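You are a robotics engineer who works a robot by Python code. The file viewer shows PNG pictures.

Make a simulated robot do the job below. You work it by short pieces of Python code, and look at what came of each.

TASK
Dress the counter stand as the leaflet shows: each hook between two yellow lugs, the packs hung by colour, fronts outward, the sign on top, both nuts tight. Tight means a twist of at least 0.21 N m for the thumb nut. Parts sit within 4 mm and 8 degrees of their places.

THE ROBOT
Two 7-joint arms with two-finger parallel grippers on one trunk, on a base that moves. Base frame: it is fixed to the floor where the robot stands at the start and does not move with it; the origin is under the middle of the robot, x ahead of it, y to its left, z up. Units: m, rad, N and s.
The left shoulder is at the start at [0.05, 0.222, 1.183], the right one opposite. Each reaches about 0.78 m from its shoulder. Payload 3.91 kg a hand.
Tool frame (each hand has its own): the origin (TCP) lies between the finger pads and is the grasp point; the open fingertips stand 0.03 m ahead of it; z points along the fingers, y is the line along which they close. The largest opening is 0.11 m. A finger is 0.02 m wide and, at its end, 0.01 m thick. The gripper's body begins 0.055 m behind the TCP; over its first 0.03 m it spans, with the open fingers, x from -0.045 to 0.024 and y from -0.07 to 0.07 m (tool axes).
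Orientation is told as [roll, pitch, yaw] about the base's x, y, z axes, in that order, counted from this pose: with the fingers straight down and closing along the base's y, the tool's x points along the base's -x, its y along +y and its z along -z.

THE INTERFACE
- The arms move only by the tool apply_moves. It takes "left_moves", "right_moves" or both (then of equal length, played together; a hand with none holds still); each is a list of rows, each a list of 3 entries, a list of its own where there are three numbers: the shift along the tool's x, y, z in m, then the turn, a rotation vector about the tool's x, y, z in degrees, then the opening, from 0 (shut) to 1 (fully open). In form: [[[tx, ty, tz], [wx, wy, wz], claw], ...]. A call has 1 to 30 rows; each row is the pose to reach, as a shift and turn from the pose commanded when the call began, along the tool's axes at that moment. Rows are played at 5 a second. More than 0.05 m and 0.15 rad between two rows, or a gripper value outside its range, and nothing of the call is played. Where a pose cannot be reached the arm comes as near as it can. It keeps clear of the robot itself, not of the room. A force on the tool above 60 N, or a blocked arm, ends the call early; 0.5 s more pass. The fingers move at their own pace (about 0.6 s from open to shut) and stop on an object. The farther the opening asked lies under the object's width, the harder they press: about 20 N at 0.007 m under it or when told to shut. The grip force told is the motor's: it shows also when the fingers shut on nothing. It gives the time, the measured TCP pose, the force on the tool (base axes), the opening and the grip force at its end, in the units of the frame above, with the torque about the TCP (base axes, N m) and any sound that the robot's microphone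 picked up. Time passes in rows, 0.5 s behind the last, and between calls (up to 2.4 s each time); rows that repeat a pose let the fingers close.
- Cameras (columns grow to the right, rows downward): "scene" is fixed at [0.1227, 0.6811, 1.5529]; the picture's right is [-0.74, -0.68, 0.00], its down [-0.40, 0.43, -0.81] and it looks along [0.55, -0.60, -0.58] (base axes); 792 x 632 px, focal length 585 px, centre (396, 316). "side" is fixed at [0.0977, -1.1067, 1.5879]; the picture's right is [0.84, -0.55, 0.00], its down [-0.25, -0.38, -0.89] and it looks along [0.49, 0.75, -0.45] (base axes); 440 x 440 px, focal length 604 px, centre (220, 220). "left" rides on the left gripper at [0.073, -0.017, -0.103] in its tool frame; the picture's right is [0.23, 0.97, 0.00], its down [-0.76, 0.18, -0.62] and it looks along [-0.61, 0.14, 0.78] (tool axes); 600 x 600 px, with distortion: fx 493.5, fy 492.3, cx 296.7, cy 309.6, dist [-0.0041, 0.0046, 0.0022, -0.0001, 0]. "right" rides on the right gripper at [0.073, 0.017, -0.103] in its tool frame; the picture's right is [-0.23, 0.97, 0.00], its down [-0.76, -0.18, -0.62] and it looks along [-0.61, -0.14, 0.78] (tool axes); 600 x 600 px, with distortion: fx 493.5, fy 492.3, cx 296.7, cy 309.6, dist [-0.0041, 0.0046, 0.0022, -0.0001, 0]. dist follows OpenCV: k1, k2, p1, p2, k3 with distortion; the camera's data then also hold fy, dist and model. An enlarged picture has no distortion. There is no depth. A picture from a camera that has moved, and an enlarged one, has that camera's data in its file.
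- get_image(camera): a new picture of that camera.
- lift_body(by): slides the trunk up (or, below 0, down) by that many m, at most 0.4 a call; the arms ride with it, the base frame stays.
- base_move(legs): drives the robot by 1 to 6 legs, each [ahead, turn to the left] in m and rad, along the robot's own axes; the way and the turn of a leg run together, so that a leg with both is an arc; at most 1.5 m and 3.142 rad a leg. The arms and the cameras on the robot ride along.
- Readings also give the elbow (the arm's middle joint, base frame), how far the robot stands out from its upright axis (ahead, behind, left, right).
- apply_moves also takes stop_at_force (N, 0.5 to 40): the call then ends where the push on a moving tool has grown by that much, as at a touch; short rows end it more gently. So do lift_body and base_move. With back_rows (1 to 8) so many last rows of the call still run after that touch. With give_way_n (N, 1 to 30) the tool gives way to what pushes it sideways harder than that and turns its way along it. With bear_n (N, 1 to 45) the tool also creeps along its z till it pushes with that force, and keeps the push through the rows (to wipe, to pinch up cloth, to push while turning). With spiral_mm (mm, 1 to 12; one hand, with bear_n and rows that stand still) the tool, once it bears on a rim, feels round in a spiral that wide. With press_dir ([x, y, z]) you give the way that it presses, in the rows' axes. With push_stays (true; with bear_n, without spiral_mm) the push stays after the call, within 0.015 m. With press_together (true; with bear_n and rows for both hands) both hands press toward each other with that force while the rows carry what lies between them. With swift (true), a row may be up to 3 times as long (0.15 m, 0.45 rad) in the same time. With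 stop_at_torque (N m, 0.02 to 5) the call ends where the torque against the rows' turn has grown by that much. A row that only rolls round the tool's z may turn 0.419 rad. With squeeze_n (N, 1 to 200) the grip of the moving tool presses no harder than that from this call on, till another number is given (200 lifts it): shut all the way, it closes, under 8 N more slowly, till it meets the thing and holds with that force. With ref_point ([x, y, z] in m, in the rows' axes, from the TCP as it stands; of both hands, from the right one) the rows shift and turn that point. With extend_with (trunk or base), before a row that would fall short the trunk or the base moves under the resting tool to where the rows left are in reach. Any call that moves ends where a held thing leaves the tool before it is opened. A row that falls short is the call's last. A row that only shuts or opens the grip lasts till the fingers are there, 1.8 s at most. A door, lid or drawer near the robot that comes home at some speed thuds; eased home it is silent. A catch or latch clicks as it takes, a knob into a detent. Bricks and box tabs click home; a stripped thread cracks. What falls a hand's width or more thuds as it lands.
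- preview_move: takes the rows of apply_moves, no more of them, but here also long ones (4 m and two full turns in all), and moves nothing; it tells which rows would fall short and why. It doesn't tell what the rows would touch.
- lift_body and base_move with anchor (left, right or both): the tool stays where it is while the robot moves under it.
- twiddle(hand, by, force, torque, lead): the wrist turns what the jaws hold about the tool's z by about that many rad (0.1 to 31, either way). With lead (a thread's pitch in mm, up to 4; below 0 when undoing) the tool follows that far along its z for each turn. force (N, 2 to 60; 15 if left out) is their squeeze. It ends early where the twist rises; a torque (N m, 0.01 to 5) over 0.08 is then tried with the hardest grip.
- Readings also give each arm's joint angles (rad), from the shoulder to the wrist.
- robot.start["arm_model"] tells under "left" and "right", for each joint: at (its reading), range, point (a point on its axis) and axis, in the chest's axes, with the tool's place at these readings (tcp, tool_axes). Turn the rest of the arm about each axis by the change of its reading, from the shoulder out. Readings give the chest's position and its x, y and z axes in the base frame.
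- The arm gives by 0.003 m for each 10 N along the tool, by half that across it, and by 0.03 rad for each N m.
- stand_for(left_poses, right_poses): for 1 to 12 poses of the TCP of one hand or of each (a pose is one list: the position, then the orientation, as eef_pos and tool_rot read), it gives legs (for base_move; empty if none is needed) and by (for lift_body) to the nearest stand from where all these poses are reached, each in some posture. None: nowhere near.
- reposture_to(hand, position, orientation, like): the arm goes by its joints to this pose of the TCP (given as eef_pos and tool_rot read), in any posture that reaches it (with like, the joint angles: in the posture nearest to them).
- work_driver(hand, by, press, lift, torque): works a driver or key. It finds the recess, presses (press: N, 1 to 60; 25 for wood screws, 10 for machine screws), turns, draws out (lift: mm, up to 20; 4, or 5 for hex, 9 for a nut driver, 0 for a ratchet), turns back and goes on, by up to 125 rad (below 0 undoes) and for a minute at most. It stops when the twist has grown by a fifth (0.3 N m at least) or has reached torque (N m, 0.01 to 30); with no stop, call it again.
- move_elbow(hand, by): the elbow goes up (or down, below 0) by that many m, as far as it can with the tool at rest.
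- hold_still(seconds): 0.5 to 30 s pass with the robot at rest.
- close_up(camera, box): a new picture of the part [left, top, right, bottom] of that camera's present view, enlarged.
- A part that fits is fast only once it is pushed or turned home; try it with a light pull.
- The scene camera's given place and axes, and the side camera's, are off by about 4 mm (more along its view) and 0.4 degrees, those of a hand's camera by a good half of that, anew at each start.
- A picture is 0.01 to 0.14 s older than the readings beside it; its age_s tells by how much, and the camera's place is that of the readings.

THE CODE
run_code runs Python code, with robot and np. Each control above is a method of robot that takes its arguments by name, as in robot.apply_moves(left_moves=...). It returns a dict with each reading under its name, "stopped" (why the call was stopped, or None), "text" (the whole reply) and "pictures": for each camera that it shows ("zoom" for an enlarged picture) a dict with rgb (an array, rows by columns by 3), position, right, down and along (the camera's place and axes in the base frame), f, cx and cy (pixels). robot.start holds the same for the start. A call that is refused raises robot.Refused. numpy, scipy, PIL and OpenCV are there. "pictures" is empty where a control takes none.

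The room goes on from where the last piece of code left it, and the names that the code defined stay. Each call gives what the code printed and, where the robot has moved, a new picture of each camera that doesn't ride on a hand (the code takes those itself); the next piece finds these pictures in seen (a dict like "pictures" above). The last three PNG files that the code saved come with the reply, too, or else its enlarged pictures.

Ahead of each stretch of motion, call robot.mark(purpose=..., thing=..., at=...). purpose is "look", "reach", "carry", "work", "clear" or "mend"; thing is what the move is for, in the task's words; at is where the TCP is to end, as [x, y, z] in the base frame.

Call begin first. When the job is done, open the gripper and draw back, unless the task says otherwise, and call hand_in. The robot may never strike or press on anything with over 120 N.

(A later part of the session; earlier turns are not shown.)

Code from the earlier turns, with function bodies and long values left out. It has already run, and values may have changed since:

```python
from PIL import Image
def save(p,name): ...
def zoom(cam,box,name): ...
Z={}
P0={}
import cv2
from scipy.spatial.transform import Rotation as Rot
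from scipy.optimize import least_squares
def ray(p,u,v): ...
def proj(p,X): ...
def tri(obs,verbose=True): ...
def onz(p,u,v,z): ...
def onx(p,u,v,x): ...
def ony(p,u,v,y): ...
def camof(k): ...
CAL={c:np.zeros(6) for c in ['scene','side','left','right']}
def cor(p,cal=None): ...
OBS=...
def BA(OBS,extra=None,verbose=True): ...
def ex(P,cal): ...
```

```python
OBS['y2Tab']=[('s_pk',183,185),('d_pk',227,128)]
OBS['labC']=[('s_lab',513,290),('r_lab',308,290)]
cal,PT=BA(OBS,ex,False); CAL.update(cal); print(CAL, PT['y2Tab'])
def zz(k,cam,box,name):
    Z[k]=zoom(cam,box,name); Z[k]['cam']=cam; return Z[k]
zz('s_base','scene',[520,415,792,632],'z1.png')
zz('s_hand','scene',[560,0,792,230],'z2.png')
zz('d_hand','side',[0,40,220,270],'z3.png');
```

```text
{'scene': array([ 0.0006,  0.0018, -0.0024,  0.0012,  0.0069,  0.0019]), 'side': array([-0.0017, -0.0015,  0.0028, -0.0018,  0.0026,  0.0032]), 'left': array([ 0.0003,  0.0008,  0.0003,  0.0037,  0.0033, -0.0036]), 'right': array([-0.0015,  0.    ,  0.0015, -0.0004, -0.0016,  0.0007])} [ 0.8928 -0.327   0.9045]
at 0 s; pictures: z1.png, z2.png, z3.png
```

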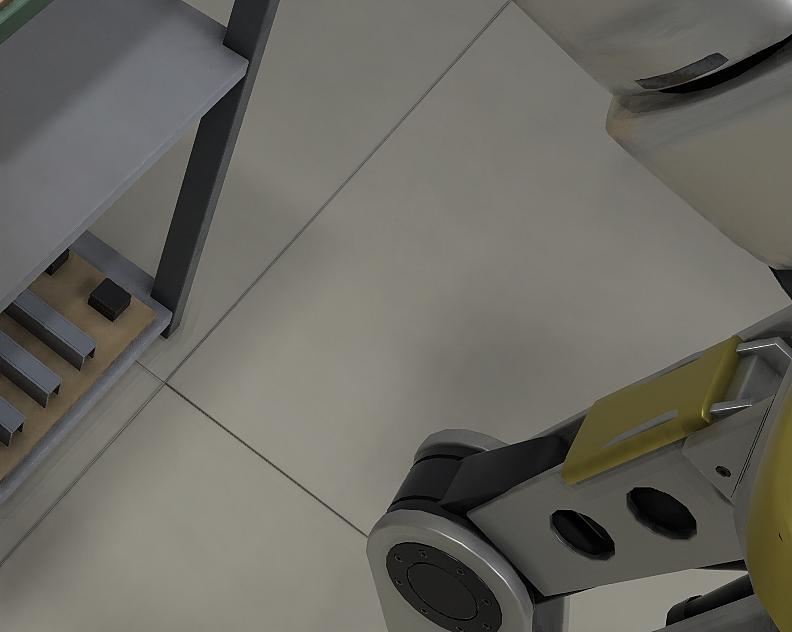

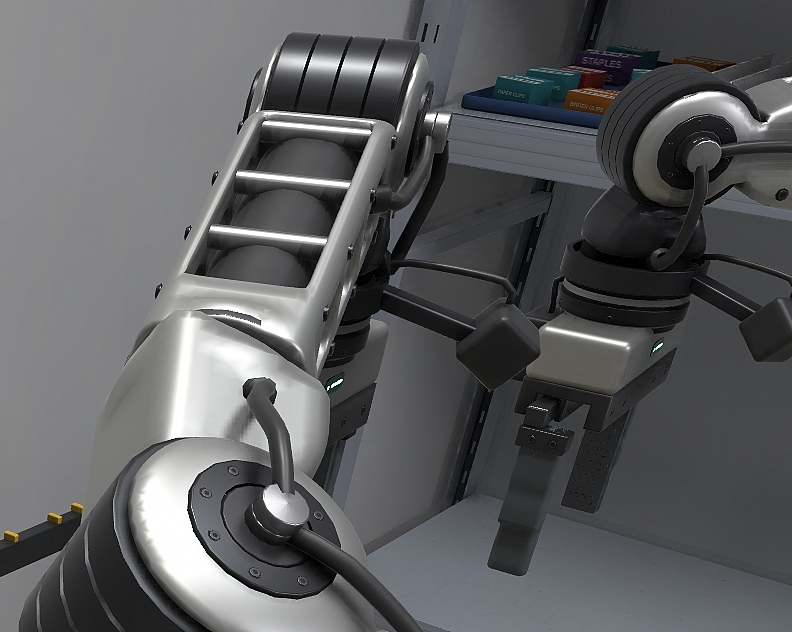

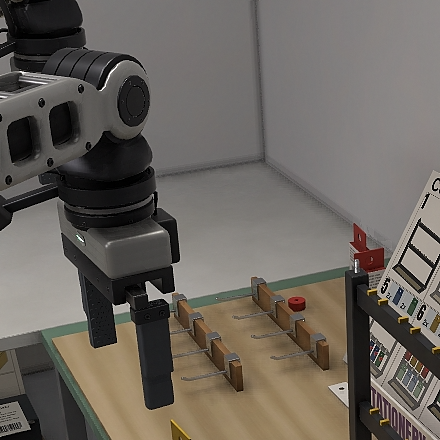

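```python
S0=cor(P0['scene']);D0=cor(P0['side']);L0=cor(P0['left']);R0=cor(P0['right'])
ZT=0.8113
print('table corners')
print('board FL',onz(S0,277,609,ZT),'board BL',onz(cor(Z['s_red']),38,333,ZT),'green BL',onz(S0,68,395,ZT-.004))
print('board FR',onz(R0,163,142,ZT),'green FR',onz(R0,140,137,ZT-.004), 'green BR',onz(D0,439,350,ZT-.004),'board BR',onz(D0,422,340,ZT))
print('green FL',onz(D0,22,213,ZT-.004))
print('green front', onz(L0,300,75,ZT-.004),onz(R0,500,72,ZT-.004))
print('leg floor',onz(cor(Z['s_base']),168,338,0))
print('wall floor',onz(S0,0,420,0),onz(S0,65,394,0),onz(D0,134,124,0),onz(D0,70,128,0))
print('wall',onz(R0,0,285,0),onz(R0,180,262,0))
print('shelf',onz(S0,640,193,0.5),onz(S0,640,193,0.6))
zz('s_shelf','scene',[560,0,792,400],'z1.png')
# ortho
def ortho(p,x0,x1,y0,y1,z,s):
    xs=np.arange(x1,x0,-s);ys=np.arange(y1,y0,-s)
    X=np.stack(list(np.meshgrid(xs,ys,indexing='ij'))+[np.full((len(xs),len(ys)),z)],-1)
    uv=proj(p,X.reshape(-1,3)).reshape(len(xs),len(ys),2).astype(np.float32)
    return cv2.remap(np.asarray(p['rgb']),uv[...,0],uv[...,1],cv2.INTER_LINEAR)
Image.fromarray(np.vstack([ortho(S0,.3,1.15,-.7,.7,ZT,.0015),ortho(D0,.3,1.15,-.7,.7,ZT,.0015)])).save('z2.png')
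zz('d_left','side',[0,180,160,440],'z3.png');
```

```text
table corners
board FL [0.4926 0.4955 0.8113] board BL [1.0628 0.4488 0.8113] green BL [1.0924 0.502  0.8073]
board FR [ 0.4107 -0.4602  0.8113] green FR [ 0.4021 -0.4815  0.8073] green BR [ 0.9917 -0.5423  0.8073] board BR [ 0.9842 -0.5053  0.8113]
green FL [0.4864 0.5375 0.8073]
green front [0.4444 0.0043 0.8073] [ 0.4209 -0.1414  0.8073]
leg floor [ 0.4179 -0.467   0.    ]
wall floor [2.1955 0.5293 0.    ] [2.159  0.3114 0.    ] [2.1981 3.4009 0.    ] [1.7091 3.5994 0.    ]
wall [ 0.9589 -1.4344  0.    ] [ 1.0085 -0.8386  0.    ]
shelf [ 0.9302 -1.8025  0.5   ] [ 0.8532 -1.5665  0.6   ]
at 0 s; pictures: z1.png, z2.png, z3.png
```

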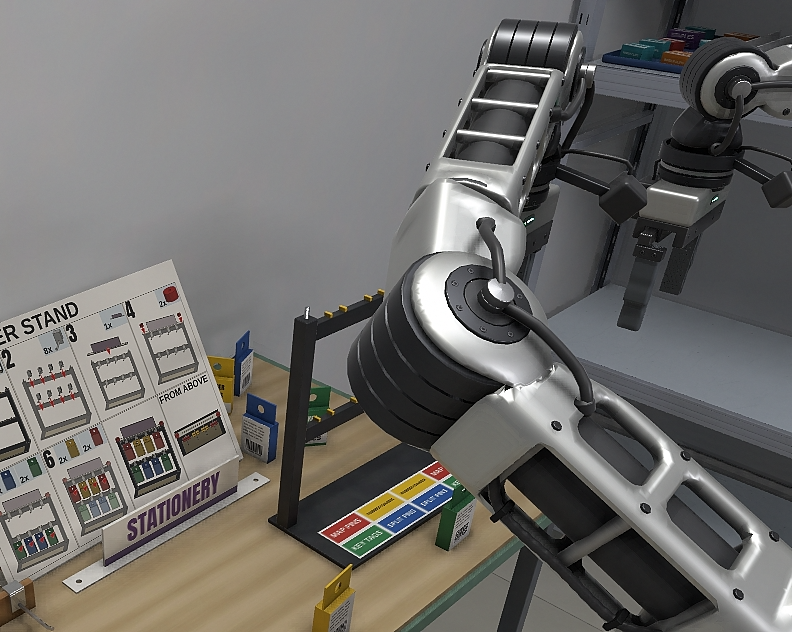

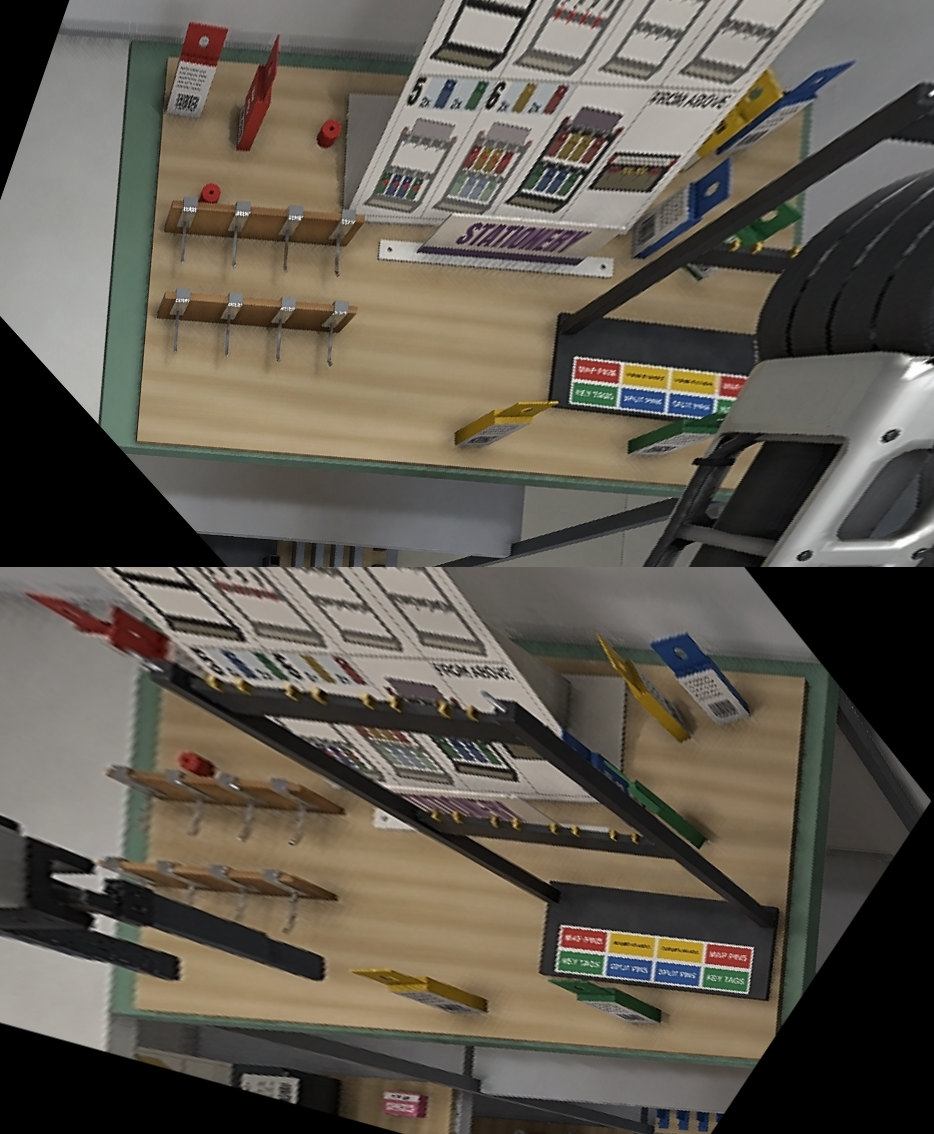

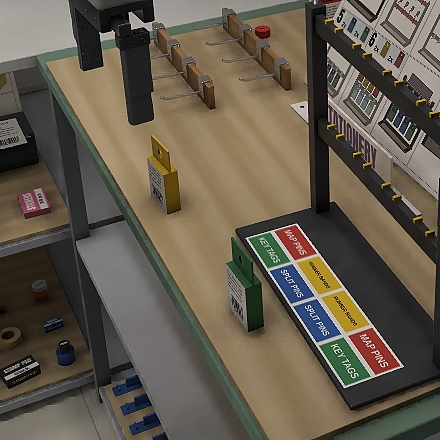

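```python
AM=robot.start['arm_model']
R0T=np.diag([-1.,1,-1])
def rpy2R(rpy): return Rot.from_euler('xyz',rpy).as_matrix()@R0T
def R2rpy(R): return Rot.from_matrix(R@R0T.T).as_euler('xyz')
def Rz(a): return Rot.from_euler('z',a).as_matrix()
def Ry(a): return Rot.from_euler('y',a).as_matrix()
def Rx(a): return Rot.from_euler('x',a).as_matrix()
rad=np.radians; deg=np.degrees
def TR(yaw,tilt,flip=False):
    # fingers point down, tilted by tilt (deg) toward heading yaw (deg); camera behind/below unless flip
    R=Rz(rad(yaw))@Ry(-rad(tilt))@R0T
    return R@Rz(np.pi) if flip else R
def pose6(p,R): return [float(x) for x in list(p)+list(R2rpy(R))]
tests={
'R1 t45':(np.array([.986,.424,.87]),TR(-10,45)),
'R1 t75':(np.array([.986,.424,.88]),TR(-10,75)),
'R1 t0':(np.array([.986,.424,.87]),TR(-10,0)),
'R2':(np.array([.95,.33,.87]),TR(0,45)),
'nutB':(np.array([.95,.2,.835]),TR(0,0)),
'hookB3':(np.array([.77,.43,.85]),TR(-4.6,30)),
'hookA0':(np.array([.62,.22,.85]),TR(-4.6,30)),
'lowR':(np.array([.58,-.40,.95]),TR(-6.5,30)),
'B2':(np.array([.93,-.40,.87]),TR(0,0)),
}
for k,(p,R) in tests.items():
    for side in ['left','right']:
        try:
            r=robot.stand_for(**{side+'_poses':[pose6(p,R)]})
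            print(k,side,r['text'])
        except Exception as e: print(k,side,'ERR',e)
```

```text
R1 t45 left legs: [[0.0, 0.983], [0.2704, 0.0], [0.0, -2.03]]
by: -0.2
R1 t45 right legs: [[0.0, 0.983], [0.2704, 0.0], [0.0, 0.588]]
by: -0.2
R1 t75 left legs: [[0.0, 0.983], [0.2704, 0.0], [0.0, -2.03]]
by: -0.2
R1 t75 right legs: [[0.0, 0.983], [0.2704, 0.0], [0.0, 0.588]]
by: -0.2
R1 t0 left legs: None
by: None
R1 t0 right legs: None
by: None
R2 left legs: [[0.0, 0.785], [0.2121, 0.0], [0.0, -1.833]]
by: -0.1
R2 right legs: [[0.0, 0.785], [0.2121, 0.0], [0.0, 0.785]]
by: -0.1
nutB left legs: None
by: None
nutB right legs: None
by: None
hookB3 left legs: [[0.0, 0.785], [0.2121, 0.0], [0.0, -1.047]]
by: 0.0
hookB3 right legs: [[0.0, 0.983], [0.2704, 0.0], [0.0, 0.065]]
by: 0.0
hookA0 left legs: [[0.075, 0.0]]
by: 0.0
hookA0 right legs: [[0.0, 0.785], [0.2121, 0.0], [0.0, -0.785]]
by: 0.0
lowR left legs: [[0.0, -1.374], [0.3824, 0.0], [0.0, 1.374]]
by: 0.0
lowR right legs: []
by: 0.0
B2 left legs: [[0.0, -1.004], [0.9779, 0.0], [0.0, 1.004]]
by: 0.0
B2 right legs: [[0.0, -1.072], [0.9397, 0.0], [0.0, 2.642]]
by: 0.0
at 0 s; pictures: scene, side
```

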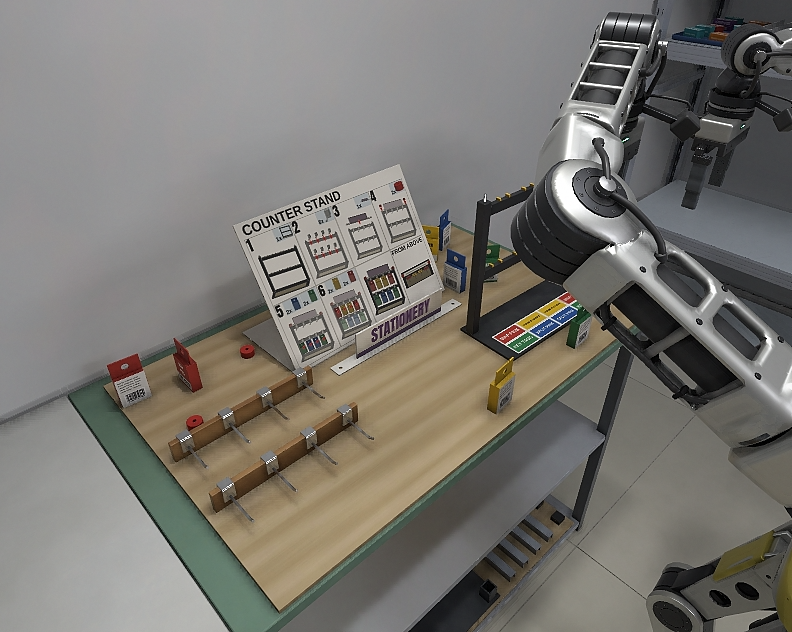

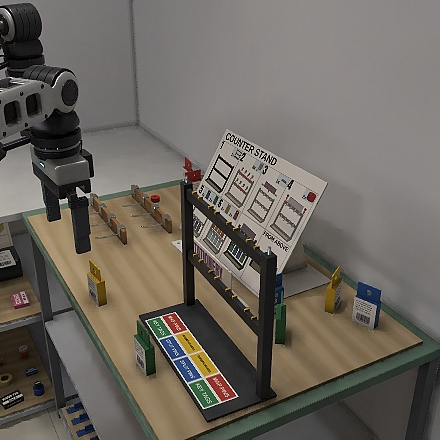

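```python
import time
z=zz('s_above','scene',[392,240,446,300],'z1.png'); print(z['f'])
# rectify with the panel's corners from picture a
src=np.float32([[399,129],[597,33],[733,381],[524,470]])
# leaflet plane from triangulated corners
A=tri([(cor(Z[[k for k in Z if k=='s_sign'][0]]),0,0),(cor(Z['s_sign']),0,0)],False) if False else None
TLc=tri([(S0,233.5,226),(D0,226.5,129)]); TRc=tri([(S0,400.5,164.5),(D0,327.5,182)])
BLc=onz(S0,293,373,ZT+0.002); BRc=onz(cor(Z['s_sign']),649,85,ZT+.004)
print(TLc,TRc,BLc,BRc)
ex_=(TRc-TLc); ex_/=np.linalg.norm(ex_); ey_=BRc-TRc; ey_-=ex_*(ey_@ex_); H=np.linalg.norm(ey_); ey_/=H; W=np.linalg.norm(TRc-TLc); print(W,H)
def rect(p,u0,u1,v0,v1,s):
    us=np.arange(u0,u1,s);vs=np.arange(v0,v1,s)
    U,V=np.meshgrid(us,vs); X=TLc+U[...,None]*ex_+V[...,None]*ey_
    uv=proj(p,X.reshape(-1,3)).reshape(len(vs),len(us),2).astype(np.float32)
    return cv2.remap(np.asarray(p['rgb']),uv[...,0],uv[...,1],cv2.INTER_CUBIC)
Image.fromarray(rect(cor(z),W*.72,W,H*.62,H*.9,0.00012)).save('z2.png')
z=zz('s_final','scene',[355,255,412,320],'z1.png')
Image.fromarray(rect(cor(z),W*.48,W*.76,H*.55,H*.97,0.00015)).save('z3.png')
```

```text
6165.6
[0.9644 0.1795 1.0737] res mm [np.float64(0.0), np.float64(0.0)]
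[ 0.9409 -0.2396  1.0749] res mm [np.float64(1.3), np.float64(1.3)]
[0.9644 0.1795 1.0737] [ 0.9409 -0.2396  1.0749] [0.829  0.1893 0.8133] [ 0.7892 -0.2263  0.8153]
0.41983798699000946 0.30091172881131867
at 0 s; pictures: z2.png, z1.png, z3.png
```

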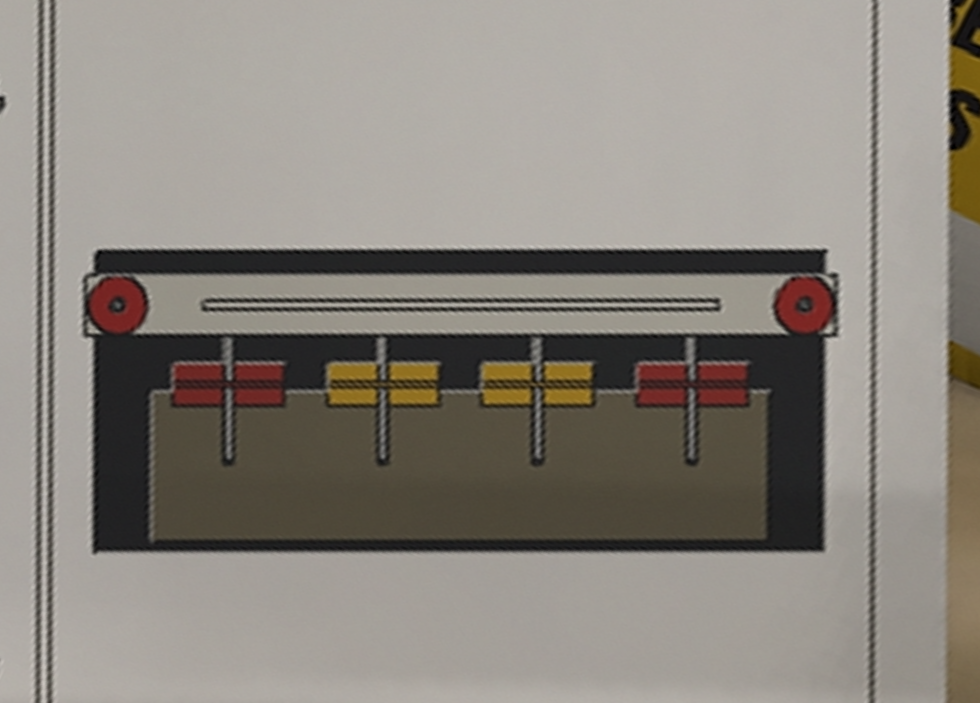

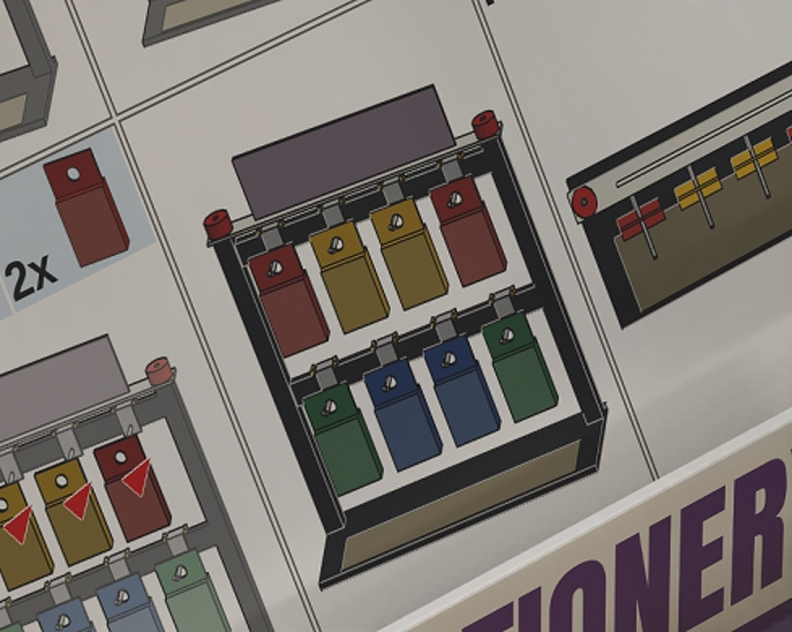

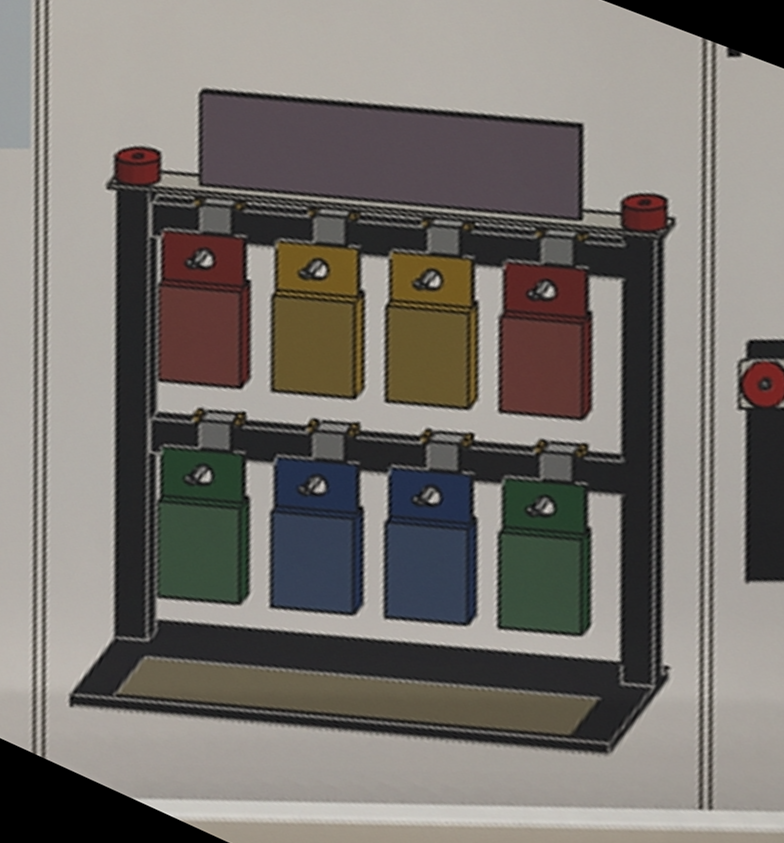

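```python
zz('s_A0','scene',[325,395,385,443],'z1.png')
zz('d_A0','side',[92,222,134,264],'z2.png')
zz('l_A0','left',[392,240,472,320],'z3.png');
```

```text
at 0 s; pictures: z1.png, z2.png, z3.png
```

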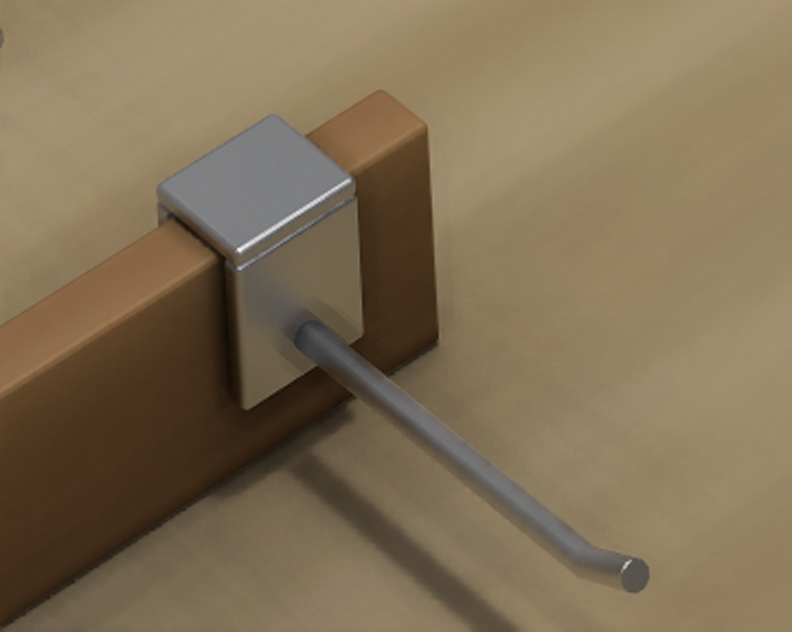

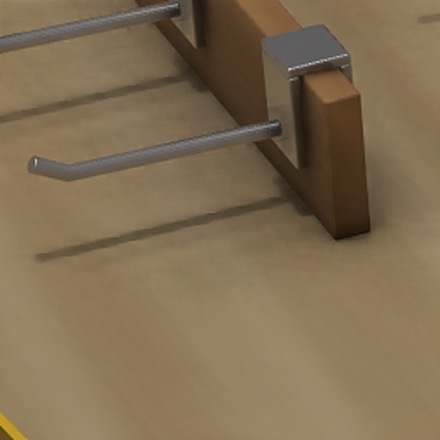

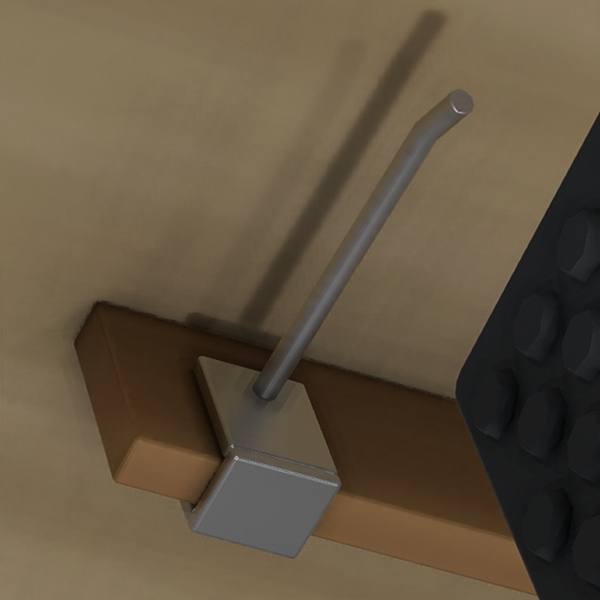

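```python
a,b,c=[cor(Z[k]) for k in ['s_A0','d_A0','l_A0']]
H={}
H['topFP']=tri([(a,238,255),(b,261,37),(c,342,485)])
H['topFM']=tri([(a,356,179),(b,288,68),(c,234,456)])
H['topBP']=tri([(a,156,187),(b,322,23),(c,296,559)])
H['topBM']=tri([(a,273,112),(b,350,54),(c,191,531)])
H['botFP']=tri([(a,245,410),(c,303,383)])
H['botFM']=tri([(a,364,335),(b,297,172),(c,197,355)])
H['root']=tri([(a,307,333),(b,277,128),(c,264,391)])
H['bend']=tri([(a,584,563),(b,69,172),(c,423,138)])
H['tip']=tri([(a,635,575),(b,33,162),(c,461,101)])
H['rackTF']=tri([(a,428,125),(b,326,103),(c,134,437)])
H['rackTB']=tri([(a,380,89),(b,361,95),(c,113,482)])
H['rackBF']=tri([(a,438,345),(b,336,239),(c,98,301)])
o=(H['topFP']+H['topFM'])/2
for k in H: print(k,1000*Rz(rad(4.7))@(H[k]-o))
print('dia',26/a['f']*np.linalg.norm(H['tip']-a['position'])*1000, 25/c['f']*np.linalg.norm(H['tip']-c['position'])*1000)
```

```text
[0.6491 0.227  0.8536] res mm [np.float64(0.2), np.float64(0.1), np.float64(0.3)]
[0.6476 0.2076 0.8537] res mm [np.float64(0.2), np.float64(0.2), np.float64(0.3)]
[0.6654 0.2258 0.8536] res mm [np.float64(0.1), np.float64(0.2), np.float64(0.3)]
[0.6639 0.2065 0.8536] res mm [np.float64(0.0), np.float64(0.2), np.float64(0.2)]
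[0.6498 0.2269 0.8249] res mm [np.float64(0.0), np.float64(0.0)]
[0.6479 0.2073 0.8247] res mm [np.float64(0.2), np.float64(0.7), np.float64(0.6)]
[0.6475 0.2173 0.8328] res mm [np.float64(0.3), np.float64(0.5), np.float64(0.2)]
[0.5937 0.222  0.834 ] res mm [np.float64(0.3), np.float64(0.6), np.float64(0.8)]
[0.5843 0.2225 0.8391] res mm [np.float64(0.2), np.float64(0.3), np.float64(0.3)]
[0.6503 0.192  0.8499] res mm [np.float64(0.1), np.float64(0.2), np.float64(0.3)]
[0.6596 0.1918 0.8499] res mm [np.float64(0.1), np.float64(0.3), np.float64(0.4)]
[0.65   0.1928 0.8109] res mm [np.float64(0.4), np.float64(0.1), np.float64(0.4)]
topFP [-0.0394  9.7354 -0.0418]
topFM [ 0.0394 -9.7354  0.0418]
topBP [16.2902  9.8485 -0.0584]
topBM [16.4393 -9.5035 -0.0194]
botFP [  0.6531   9.7119 -28.748 ]
botFM [  0.3869 -10.0256 -28.9187]
root [ -0.7786  -0.0647 -20.8491]
bend [-54.7958   0.1799 -19.5738]
tip [-64.2717  -0.1114 -14.5294]
rackTF [  4.044  -25.0285  -3.6813]
rackTB [ 13.3728 -24.5604  -3.7174]
rackBF [  3.7177 -24.3027 -42.7016]
dia 3.2653249175275145 4.1223849602504625
at 0 s; pictures: none, as the robot has not moved
```

```python
def FK(side,q,full=False):
    m=AM[side]; R=np.eye(3); t=np.zeros(3); pts=[];axs=[]
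    for i in range(7):
        p=R@np.array(m['point'][i])+t; a=R@np.array(m['axis'][i]); a/=np.linalg.norm(a)
        pts.append(p);axs.append(a)
        Ri=Rot.from_rotvec(a*(q[i]-m['at'][i])).as_matrix()
        R=Ri@R; t=Ri@(t-p)+p
    tcp=R@np.array(m['tcp'])+t; Rt=R@np.array(m['tool_axes']).T
    return (tcp,Rt,np.array(pts),np.array(axs)) if full else (tcp,Rt)
def rodr(a,th):
    K=np.array([[0,-a[2],a[1]],[a[2],0,-a[0]],[-a[1],a[0],0]]); return np.eye(3)+np.sin(th)*K+(1-np.cos(th))*K@K
AMn={s:dict(P=np.array(AM[s]['point']),A=np.array(AM[s]['axis'])/np.linalg.norm(AM[s]['axis'],axis=1)[:,None],q0=np.array(AM[s]['at']),tcp=np.array(AM[s]['tcp']),R=np.array(AM[s]['tool_axes']).T,rng=np.array(AM[s]['range'])) for s in AM}
def FK(side,q,full=False):
    m=AMn[side]; R=np.eye(3); t=np.zeros(3); pts=np.zeros((7,3));axs=np.zeros((7,3))
    for i in range(7):
        p=R@m['P'][i]+t; a=R@m['A'][i]; pts[i]=p;axs[i]=a
        Ri=rodr(a,q[i]-m['q0'][i]); R=Ri@R; t=Ri@(t-p)+p
    return (R@m['tcp']+t,R@m['R'],pts,axs) if full else (R@m['tcp']+t,R@m['R'])
def logR(R): return cv2.Rodrigues(R)[0].ravel()
def IK(side,p,R,q,iters=60,null=0.15,marg=0.03):
    rng=AMn[side]['rng']; q=np.array(q,float); mid=rng.mean(1); half=(rng[:,1]-rng[:,0])/2
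    for it in range(iters):
        t,Rt,pts,axs=FK(side,q,True)
        e=np.concatenate([p-t,0.3*logR(R@Rt.T)])
        J=np.vstack([np.cross(axs,t-pts).T,0.3*axs.T])
        Jp=J.T@np.linalg.inv(J@J.T+1e-4*np.eye(6))
        u=(q-mid)/half; g=-u**5
        dq=Jp@e+(null if it<iters-8 else 0)*(np.eye(7)-Jp@J)@g
        n=np.abs(dq).max()
        if n>0.3: dq*=0.3/n
        q=np.clip(q+dq,rng[:,0]+marg,rng[:,1]-marg)
        if n<1e-4: break
    t,Rt=FK(side,q); err=np.linalg.norm(np.concatenate([p-t,0.3*logR(R@Rt.T)]))
    return q,err,np.minimum(q-rng[:,0],rng[:,1]-q).min()
def toChest(base,p,R):
    x,y,h,z=base; Rb=Rz(h); return Rb.T@(p-np.array([x,y,z])),Rb.T@R
rs=np.random.RandomState(0)
def bestIK(side,base,p,R,n=8,seeds=()):
    pc,Rc=toChest(base,p,R); rng=AMn[side]['rng']; out=[]
    for s in list(seeds)+[rs.uniform(rng[:,0],rng[:,1]) for _ in range(n)]:
        q,e,m=IK(side,pc,Rc,s)
        if e<1e-3: out.append((m,q))
    out.sort(key=lambda x:-x[0]); return out
# stand model
sd=cor(Z['d_topR']); 
u_st=np.array([np.cos(rad(-6.55)),np.sin(rad(-6.55)),0]); 
print('studR tip',onz(sd,316,250,PT['studLtip'][2]))
for k,pts,z in [('d_topR',[(72,104),(114,141),(192,210),(239,253)],1.1035),('d_low',[(52,46),(78,73),(127,126),(156,157),(210,215),(242,250),(302,314),(338,353)],0.9643)]:
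    for u,v in pts: print(k,onz(cor(Z[k]),u,v,z))
print({k:PT[k] for k in PT if k.startswith('lug') or k.startswith('stud') or k.startswith('sign')})
for nm,pts in [('A',[(720,295),(600,377),(469,467),(323,566)]),('B',[(557,160),(440,230),(313,307),(173,390)])]:
    for u,v in pts: print(nm,onz(cor(Z['d']),u,v,0.8389))
print('nutB',onz(cor(Z['s_red']),708,160,PT['nutA'][2]),PT['nutA'])
```

```text
studR tip [ 0.6149 -0.4587  1.1234]
d_topR [ 0.6307 -0.3231  1.1035]
d_topR [ 0.6277 -0.3489  1.1035]
d_topR [ 0.6223 -0.3944  1.1035]
d_topR [ 0.6187 -0.4209  1.1035]
d_low [ 0.6459 -0.1806  0.9643]
d_low [ 0.6433 -0.2054  0.9643]
d_low [ 0.6378 -0.2514  0.9643]
d_low [ 0.6349 -0.2771  0.9643]
d_low [ 0.6295 -0.3228  0.9643]
d_low [ 0.6263 -0.349   0.9643]
d_low [ 0.6211 -0.3945  0.9643]
d_low [ 0.6179 -0.4208  0.9643]
{'studLtip': array([ 0.652 , -0.1417,  1.1234]), 'lugU0': array([ 0.647 , -0.18  ,  1.1036]), 'lugU1': array([ 0.6442, -0.206 ,  1.1034]), 'lugU2': array([ 0.6388, -0.2516,  1.1035]), 'lugU3': array([ 0.6362, -0.2769,  1.1034]), 'lugL0': array([ 0.6464, -0.18  ,  0.9641]), 'lugL1': array([ 0.6433, -0.2055,  0.9644]), 'lugL2': array([ 0.6381, -0.2511,  0.9642]), 'signHL': array([0.7725, 0.1183, 0.8135]), 'signHR': array([ 0.7463, -0.1999,  0.8137]), 'signFL': array([0.7598, 0.134 , 0.8138]), 'signFR': array([ 0.7313, -0.2138,  0.8134]), 'signTR': array([ 0.7482, -0.1599,  0.8727]), 'signTL': array([0.7676, 0.078 , 0.8729])}
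A [0.5843 0.2225 0.8389]
A [0.5905 0.297  0.8389]
A [0.5965 0.3714 0.8389]
A [0.603  0.4463 0.8389]
B [0.714  0.2122 0.8389]
B [0.72   0.2867 0.8389]
B [0.7254 0.3613 0.8389]
B [0.7318 0.4358 0.8389]
nutB [0.9407 0.2119 0.8247] [0.8471 0.389  0.8247]
at 0 s; pictures: none, as the robot has not moved
```

```python
SYAW=-6.65; SC=np.array([0.6334,-0.3001,0]); RS=Rz(rad(SYAW))
def SP(a,b,z): return SC+RS@np.array([a,b,0])+np.array([0,0,z])   # a: into the stand, b: to the left
RYAW=-4.65; RR=Rz(rad(RYAW))
tipA=np.array([[0.5843,0.2225],[0.5905,0.297],[0.5965,0.3714],[0.603,0.4463]]); tipB=np.array([[0.714,0.2122],[0.72,0.2867],[0.7257,0.3613],[0.7318,0.4358]])
HK={}
for i in range(4):
    HK['A%d'%i]=np.r_[tipA[i],0.8536]+RR@np.array([0.0643,0,0]); HK['B%d'%i]=np.r_[tipB[i],0.8536]+RR@np.array([0.0643,0,0])
TILT=30; GP=np.array([-0.024,0,-0.0203])  # grip point on the prong in the hook frame (origin: top front edge)
def hookTCP(o,yaw,tilt=TILT,ahead=0.018):
    R=TR(yaw,tilt); return o+Rz(rad(yaw))@GP-R[:,2]*ahead,R
ZU=1.0997; ZL=0.9605
poses={}
for k in ['A0','A3','B0','B3']:
    p,R=hookTCP(HK[k],RYAW); poses[k]=(p,R); poses[k+'up']=(p+[0,0,.05],R)
for nm,z in [('L',ZL),('U',ZU)]:
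    for b in [.108,-.108]:
        p,R=hookTCP(SP(-.0085,b,z+.003),SYAW); poses[nm+str(b)]=(p,R); poses[nm+str(b)+'b']=(p+[-.07,0,.03],R)
def edge(x,y): return (0.4445+0.0826*y-x)*0.9966
def wrist(p,R): return p-0.19*R[:,2]
res=[]
for h in range(0,-100,-10):
  for y in np.arange(-.2,.25,.025):
    for dd in [.315,.34]:
      x=0.4445+0.0826*y-dd/0.9966
      for z in [1.08,1.13,1.18]:
        sh=np.array([x,y,z])+Rz(rad(h))@np.array([.05,.2222,0])
        d=[np.linalg.norm(wrist(*v)-sh) for v in poses.values()]
        res.append((max(d),min(d),h,round(x,3),round(y,3),z))
res.sort()
for h in range(0,-100,-10): print([np.round(r,3).tolist() for r in res if r[2]==h][:2])
```

```text
[[0.611, 0.376, 0.0, 0.118, -0.125, 1.08], [0.614, 0.384, 0.0, 0.12, -0.1, 1.18]]
[[0.587, 0.346, -10.0, 0.118, -0.125, 1.08], [0.588, 0.341, -10.0, 0.12, -0.1, 1.13]]
[[0.562, 0.316, -20.0, 0.12, -0.1, 1.13], [0.568, 0.319, -20.0, 0.122, -0.075, 1.18]]
[[0.543, 0.287, -30.0, 0.122, -0.075, 1.13], [0.547, 0.294, -30.0, 0.12, -0.1, 1.08]]
[[0.529, 0.265, -40.0, 0.124, -0.05, 1.13], [0.53, 0.273, -40.0, 0.122, -0.075, 1.08]]
[[0.514, 0.252, -50.0, 0.126, -0.025, 1.13], [0.52, 0.261, -50.0, 0.124, -0.05, 1.08]]
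[[0.507, 0.246, -60.0, 0.128, -0.0, 1.13], [0.51, 0.248, -60.0, 0.13, 0.025, 1.18]]
[[0.501, 0.24, -70.0, 0.13, 0.025, 1.08], [0.505, 0.249, -70.0, 0.133, 0.05, 1.18]]
[[0.499, 0.237, -80.0, 0.135, 0.075, 1.13], [0.503, 0.239, -80.0, 0.137, 0.1, 1.18]]
[[0.501, 0.231, -90.0, 0.139, 0.125, 1.13], [0.503, 0.241, -90.0, 0.137, 0.1, 1.08]]
at 0 s; pictures: none, as the robot has not moved
```

```python
def world(base,pc): x,y,h,z=base; return pc@Rz(h).T+np.array([x,y,z])
P2=dict(poses)
for f in [0,1]:
    P2['signG%d'%f]=(np.array([.7594,-.041,.88]),TR(-4.7+90+180*f,0))
    P2['signP%d'%f]=(SP(0,0,1.20),TR(SYAW+90+180*f,0))
P2['studL']=(SP(0,.16,1.145),TR(0,0));P2['studR']=(SP(0,-.16,1.145),TR(-30,0))
for base in [(0.122,-0.03,rad(-45),1.18),(0.128,0.0,rad(-58),1.18)]:
    print(base)
    for k,(p,R) in P2.items():
        o=bestIK('left',base,p,R,n=6,seeds=[AMn['left']['q0']])
        if o:
            m,q=o[0]; pts=world(base,FK('left',q,True)[2]); print(k,round(m,2),np.round(q,2),'elbow',pts[3].round(2),len(o))
        else: print(k,'none')
```

```text
(0.122, -0.03, np.float64(-0.7853981633974483), 1.18)
A0 0.21 [ 1.4   2.25 -2.21  2.21 -2.65  0.63 -1.87] elbow [0.36 0.39 1.2 ] 4
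A0up 0.2 [2.21 0.63 2.09 2.31 2.31 0.96 0.55] elbow [0.58 0.09 1.31] 7
A3 0.64 [2.04 1.24 1.92 1.5  1.87 1.06 0.9 ] elbow [0.57 0.24 1.21] 4
A3up 0.82 [2.15 1.13 1.72 1.58 1.83 1.15 0.96] elbow [0.58 0.22 1.24] 4
B0 0.65 [ 0.    1.91 -1.06  1.8   0.46 -0.27  1.89] elbow [0.52 0.29 1.26] 6
B0up 0.6 [ 0.94  1.97 -1.59  1.88 -2.08  0.55 -2.11] elbow [0.46 0.35 1.24] 6
B3 0.79 [-0.1   1.77 -1.49  1.07  0.92  0.52  1.52] elbow [0.53 0.3  1.22] 3
B3up 0.64 [-0.33  1.92 -1.42  1.17  1.08  0.63  1.49] elbow [0.54 0.27 1.26] 6
L0.108 0.46 [ 1.66  0.82 -1.88  2.05 -2.12  1.52 -1.17] elbow [0.61 0.08 1.19] 4
L0.108b 0.3 [ 1.75  0.7  -1.86  2.21  1.14 -1.65  2.19] elbow [0.61 0.05 1.22] 3
L-0.108 0.49 [ 1.62  0.09 -1.87  1.13 -1.92  1.42 -1.35] elbow [ 0.53 -0.11  1.19] 3
L-0.108b 0.41 [ 1.73  0.01 -1.89  1.28 -1.82  1.5  -1.18] elbow [ 0.51 -0.13  1.22] 4
U0.108 0.38 [ 2.07  0.82 -1.87  2.03 -1.74  1.63 -1.31] elbow [0.6  0.1  1.28] 4
U0.108b 0.36 [ 2.24  0.68 -1.88  2.14 -1.54  1.65 -1.12] elbow [0.57 0.08 1.32] 3
U-0.108 0.46 [ 1.91  0.08 -1.85  1.11 -1.68  1.55 -1.48] elbow [ 0.52 -0.1   1.27] 2
U-0.108b 0.4 [ 2.02 -0.   -1.86  1.2  -1.55  1.61 -1.35] elbow [ 0.49 -0.11  1.31] 3
signG0 0.69 [ 1.31  1.16 -1.58  1.38 -1.63  1.31 -0.64] elbow [0.6  0.18 1.14] 3
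signP0 0.21 [ 2.08  0.32 -1.85  0.88 -1.13  1.8  -0.36] elbow [ 0.55 -0.03  1.32] 3
signG1 0.7 [ 1.32  1.16 -1.59  1.38  1.52 -1.31 -0.64] elbow [0.6  0.18 1.15] 5
signP1 0.26 [ 2.15  0.29 -2.03  0.88 -0.98  1.73  2.74] elbow [ 0.54 -0.03  1.33] 2
studL 0.24 [ 2.1   0.94 -1.8   1.59 -1.26  1.77 -1.71] elbow [0.59 0.13 1.27] 4
studR none
(0.128, 0.0, np.float64(-1.0122909661567112), 1.18)
A0 0.26 [ 0.87  2.24 -2.2   2.26 -0.25 -0.52  2.3 ] elbow [0.47 0.32 1.28] 4
A0up 0.16 [2.21 0.84 1.88 2.35 2.28 1.13 0.55] elbow [0.62 0.07 1.28] 3
A3 0.61 [-0.54  1.67 -1.9   1.5   1.92  1.17  0.87] elbow [0.6  0.23 1.19] 2
A3up 0.67 [ 2.15  1.38  1.51  1.58 -1.2  -1.34 -2.19] elbow [0.61 0.21 1.2 ] 4
B0 0.51 [-0.29  0.26  1.27  1.88  0.47 -1.49 -0.14] elbow [0.38 0.19 0.91] 6
B0up 0.55 [1.7  0.57 2.   1.96 2.24 1.16 1.28] elbow [ 0.62 -0.03  1.2 ] 7
B3 0.72 [2.1  1.44 1.85 1.12 1.74 0.95 1.28] elbow [0.61 0.22 1.18] 4
B3up 0.82 [2.14 1.34 1.65 1.22 1.79 1.08 1.33] elbow [0.61 0.2  1.21] 4
L0.108 0.34 [ 1.61  1.07 -1.83  2.17 -2.15  1.61 -1.1 ] elbow [0.64 0.07 1.18] 4
L0.108b 0.2 [ 1.76  0.91 -1.89  2.32  1.15 -1.72  2.3 ] elbow [0.64 0.03 1.21] 3
L-0.108 0.55 [ 1.66  0.34 -1.91  1.29 -1.92  1.45 -1.23] elbow [ 0.56 -0.12  1.2 ] 5
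L-0.108b 0.48 [ 1.76  0.24 -1.93  1.4  -1.8   1.53 -1.07] elbow [ 0.54 -0.14  1.23] 3
U0.108 0.27 [-0.54  2.3   0.64  2.15  1.57 -1.39  1.94] elbow [0.59 0.09 1.35] 3
U0.108b 0.23 [ 2.28  0.88 -1.91  2.23 -1.53  1.77 -1.02] elbow [0.61 0.05 1.31] 5
U-0.108 0.41 [ 1.94  0.33 -1.9   1.27 -1.69  1.6  -1.37] elbow [ 0.55 -0.11  1.28] 2
U-0.108b 0.36 [ 2.06  0.22 -1.93  1.33 -1.55  1.64 -1.24] elbow [ 0.52 -0.12  1.31] 1
signG0 0.76 [ 1.2   1.47 -1.53  1.55 -1.6   1.24 -0.56] elbow [0.62 0.19 1.16] 4
signP0 0.2 [ 2.15  0.62 -1.88  1.11 -1.17  1.81 -0.21] elbow [ 0.59 -0.03  1.31] 2
signG1 0.77 [ 1.23  1.47 -1.56  1.55  1.54 -1.24 -0.56] elbow [0.62 0.19 1.16] 3
signP1 none
studL 0.44 [-0.38  2.12  0.53  1.74  2.09 -1.57  1.43] elbow [0.59 0.14 1.33] 4
studR none
at 0 s; pictures: none, as the robot has not moved
```

```python
ST={'r':robot.start}
def cur(side):
    r=ST['r']; return np.array(r[side+'_eef_pos']),rpy2R(r[side+'_tool_rot'])
def mkrows(p0,R0,wps):
    return [[(R0.T@(p-p0)).tolist(),deg(logR(R0.T@R)).tolist(),float(g)] for p,R,g in wps]
def basenow():
    r=ST['r']; c=r['chest position']; a=np.array(r['chest axes']); return (c[0],c[1],np.arctan2(a[0][1],a[0][0]),c[2])
def asif(base,p,R):
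    pc,Rc=toChest(base,p,R); b=basenow(); return world(b,pc),Rz(b[2])@Rc
def prev(side,wps,base=None):
    if base is not None: wps=[asif(base,p,R)+(g,) for p,R,g in wps]
    p0,R0=cur(side)
    try: return robot.preview_move(**{side+'_moves':mkrows(p0,R0,wps)})
    except Exception as e: return {'text':'REFUSED '+str(e)}
def trip(k,z,b):
    p,R=hookTCP(HK[k],RYAW); q,Q=hookTCP(SP(-.0085,b,z+.003),SYAW)
    return [(p+[0,0,.08],R,.3),(p,R,.3),(p+[0,0,.1],R,0),(np.array([.53,0,max(q[2],1.0)]),R,0),(q+[-.07,0,.03],Q,0),(q,Q,0),(q+[-.07,0,.03],Q,.3),(np.array([.53,0,max(q[2],1.0)]),R,.3)]
r=prev('left',trip('A0',ZL,-.108),(0.122,-0.07,rad(-32),1.18)); print(r)
```

```text
{'stopped': None, 'text': 'left hand would fall short: row 4, 5, 8 (row 4: joint 4 at its end (1 is at the shoulder); short by 0.152 m and 0.0 rad; the last pose is in reach with the trunk moved by -0.15 m; with extend_with the robot looks for a place from which the rows are in reach)', 'left hand would fall short': 'row 4, 5, 8 (row 4: joint 4 at its end (1 is at the shoulder); short by 0.152 m and 0.0 rad; the last pose is in reach with the trunk moved by -0.15 m; with extend_with the robot looks for a place from which the rows are in reach)', 'pictures': {}}
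at 0 s; pictures: scene, side
```

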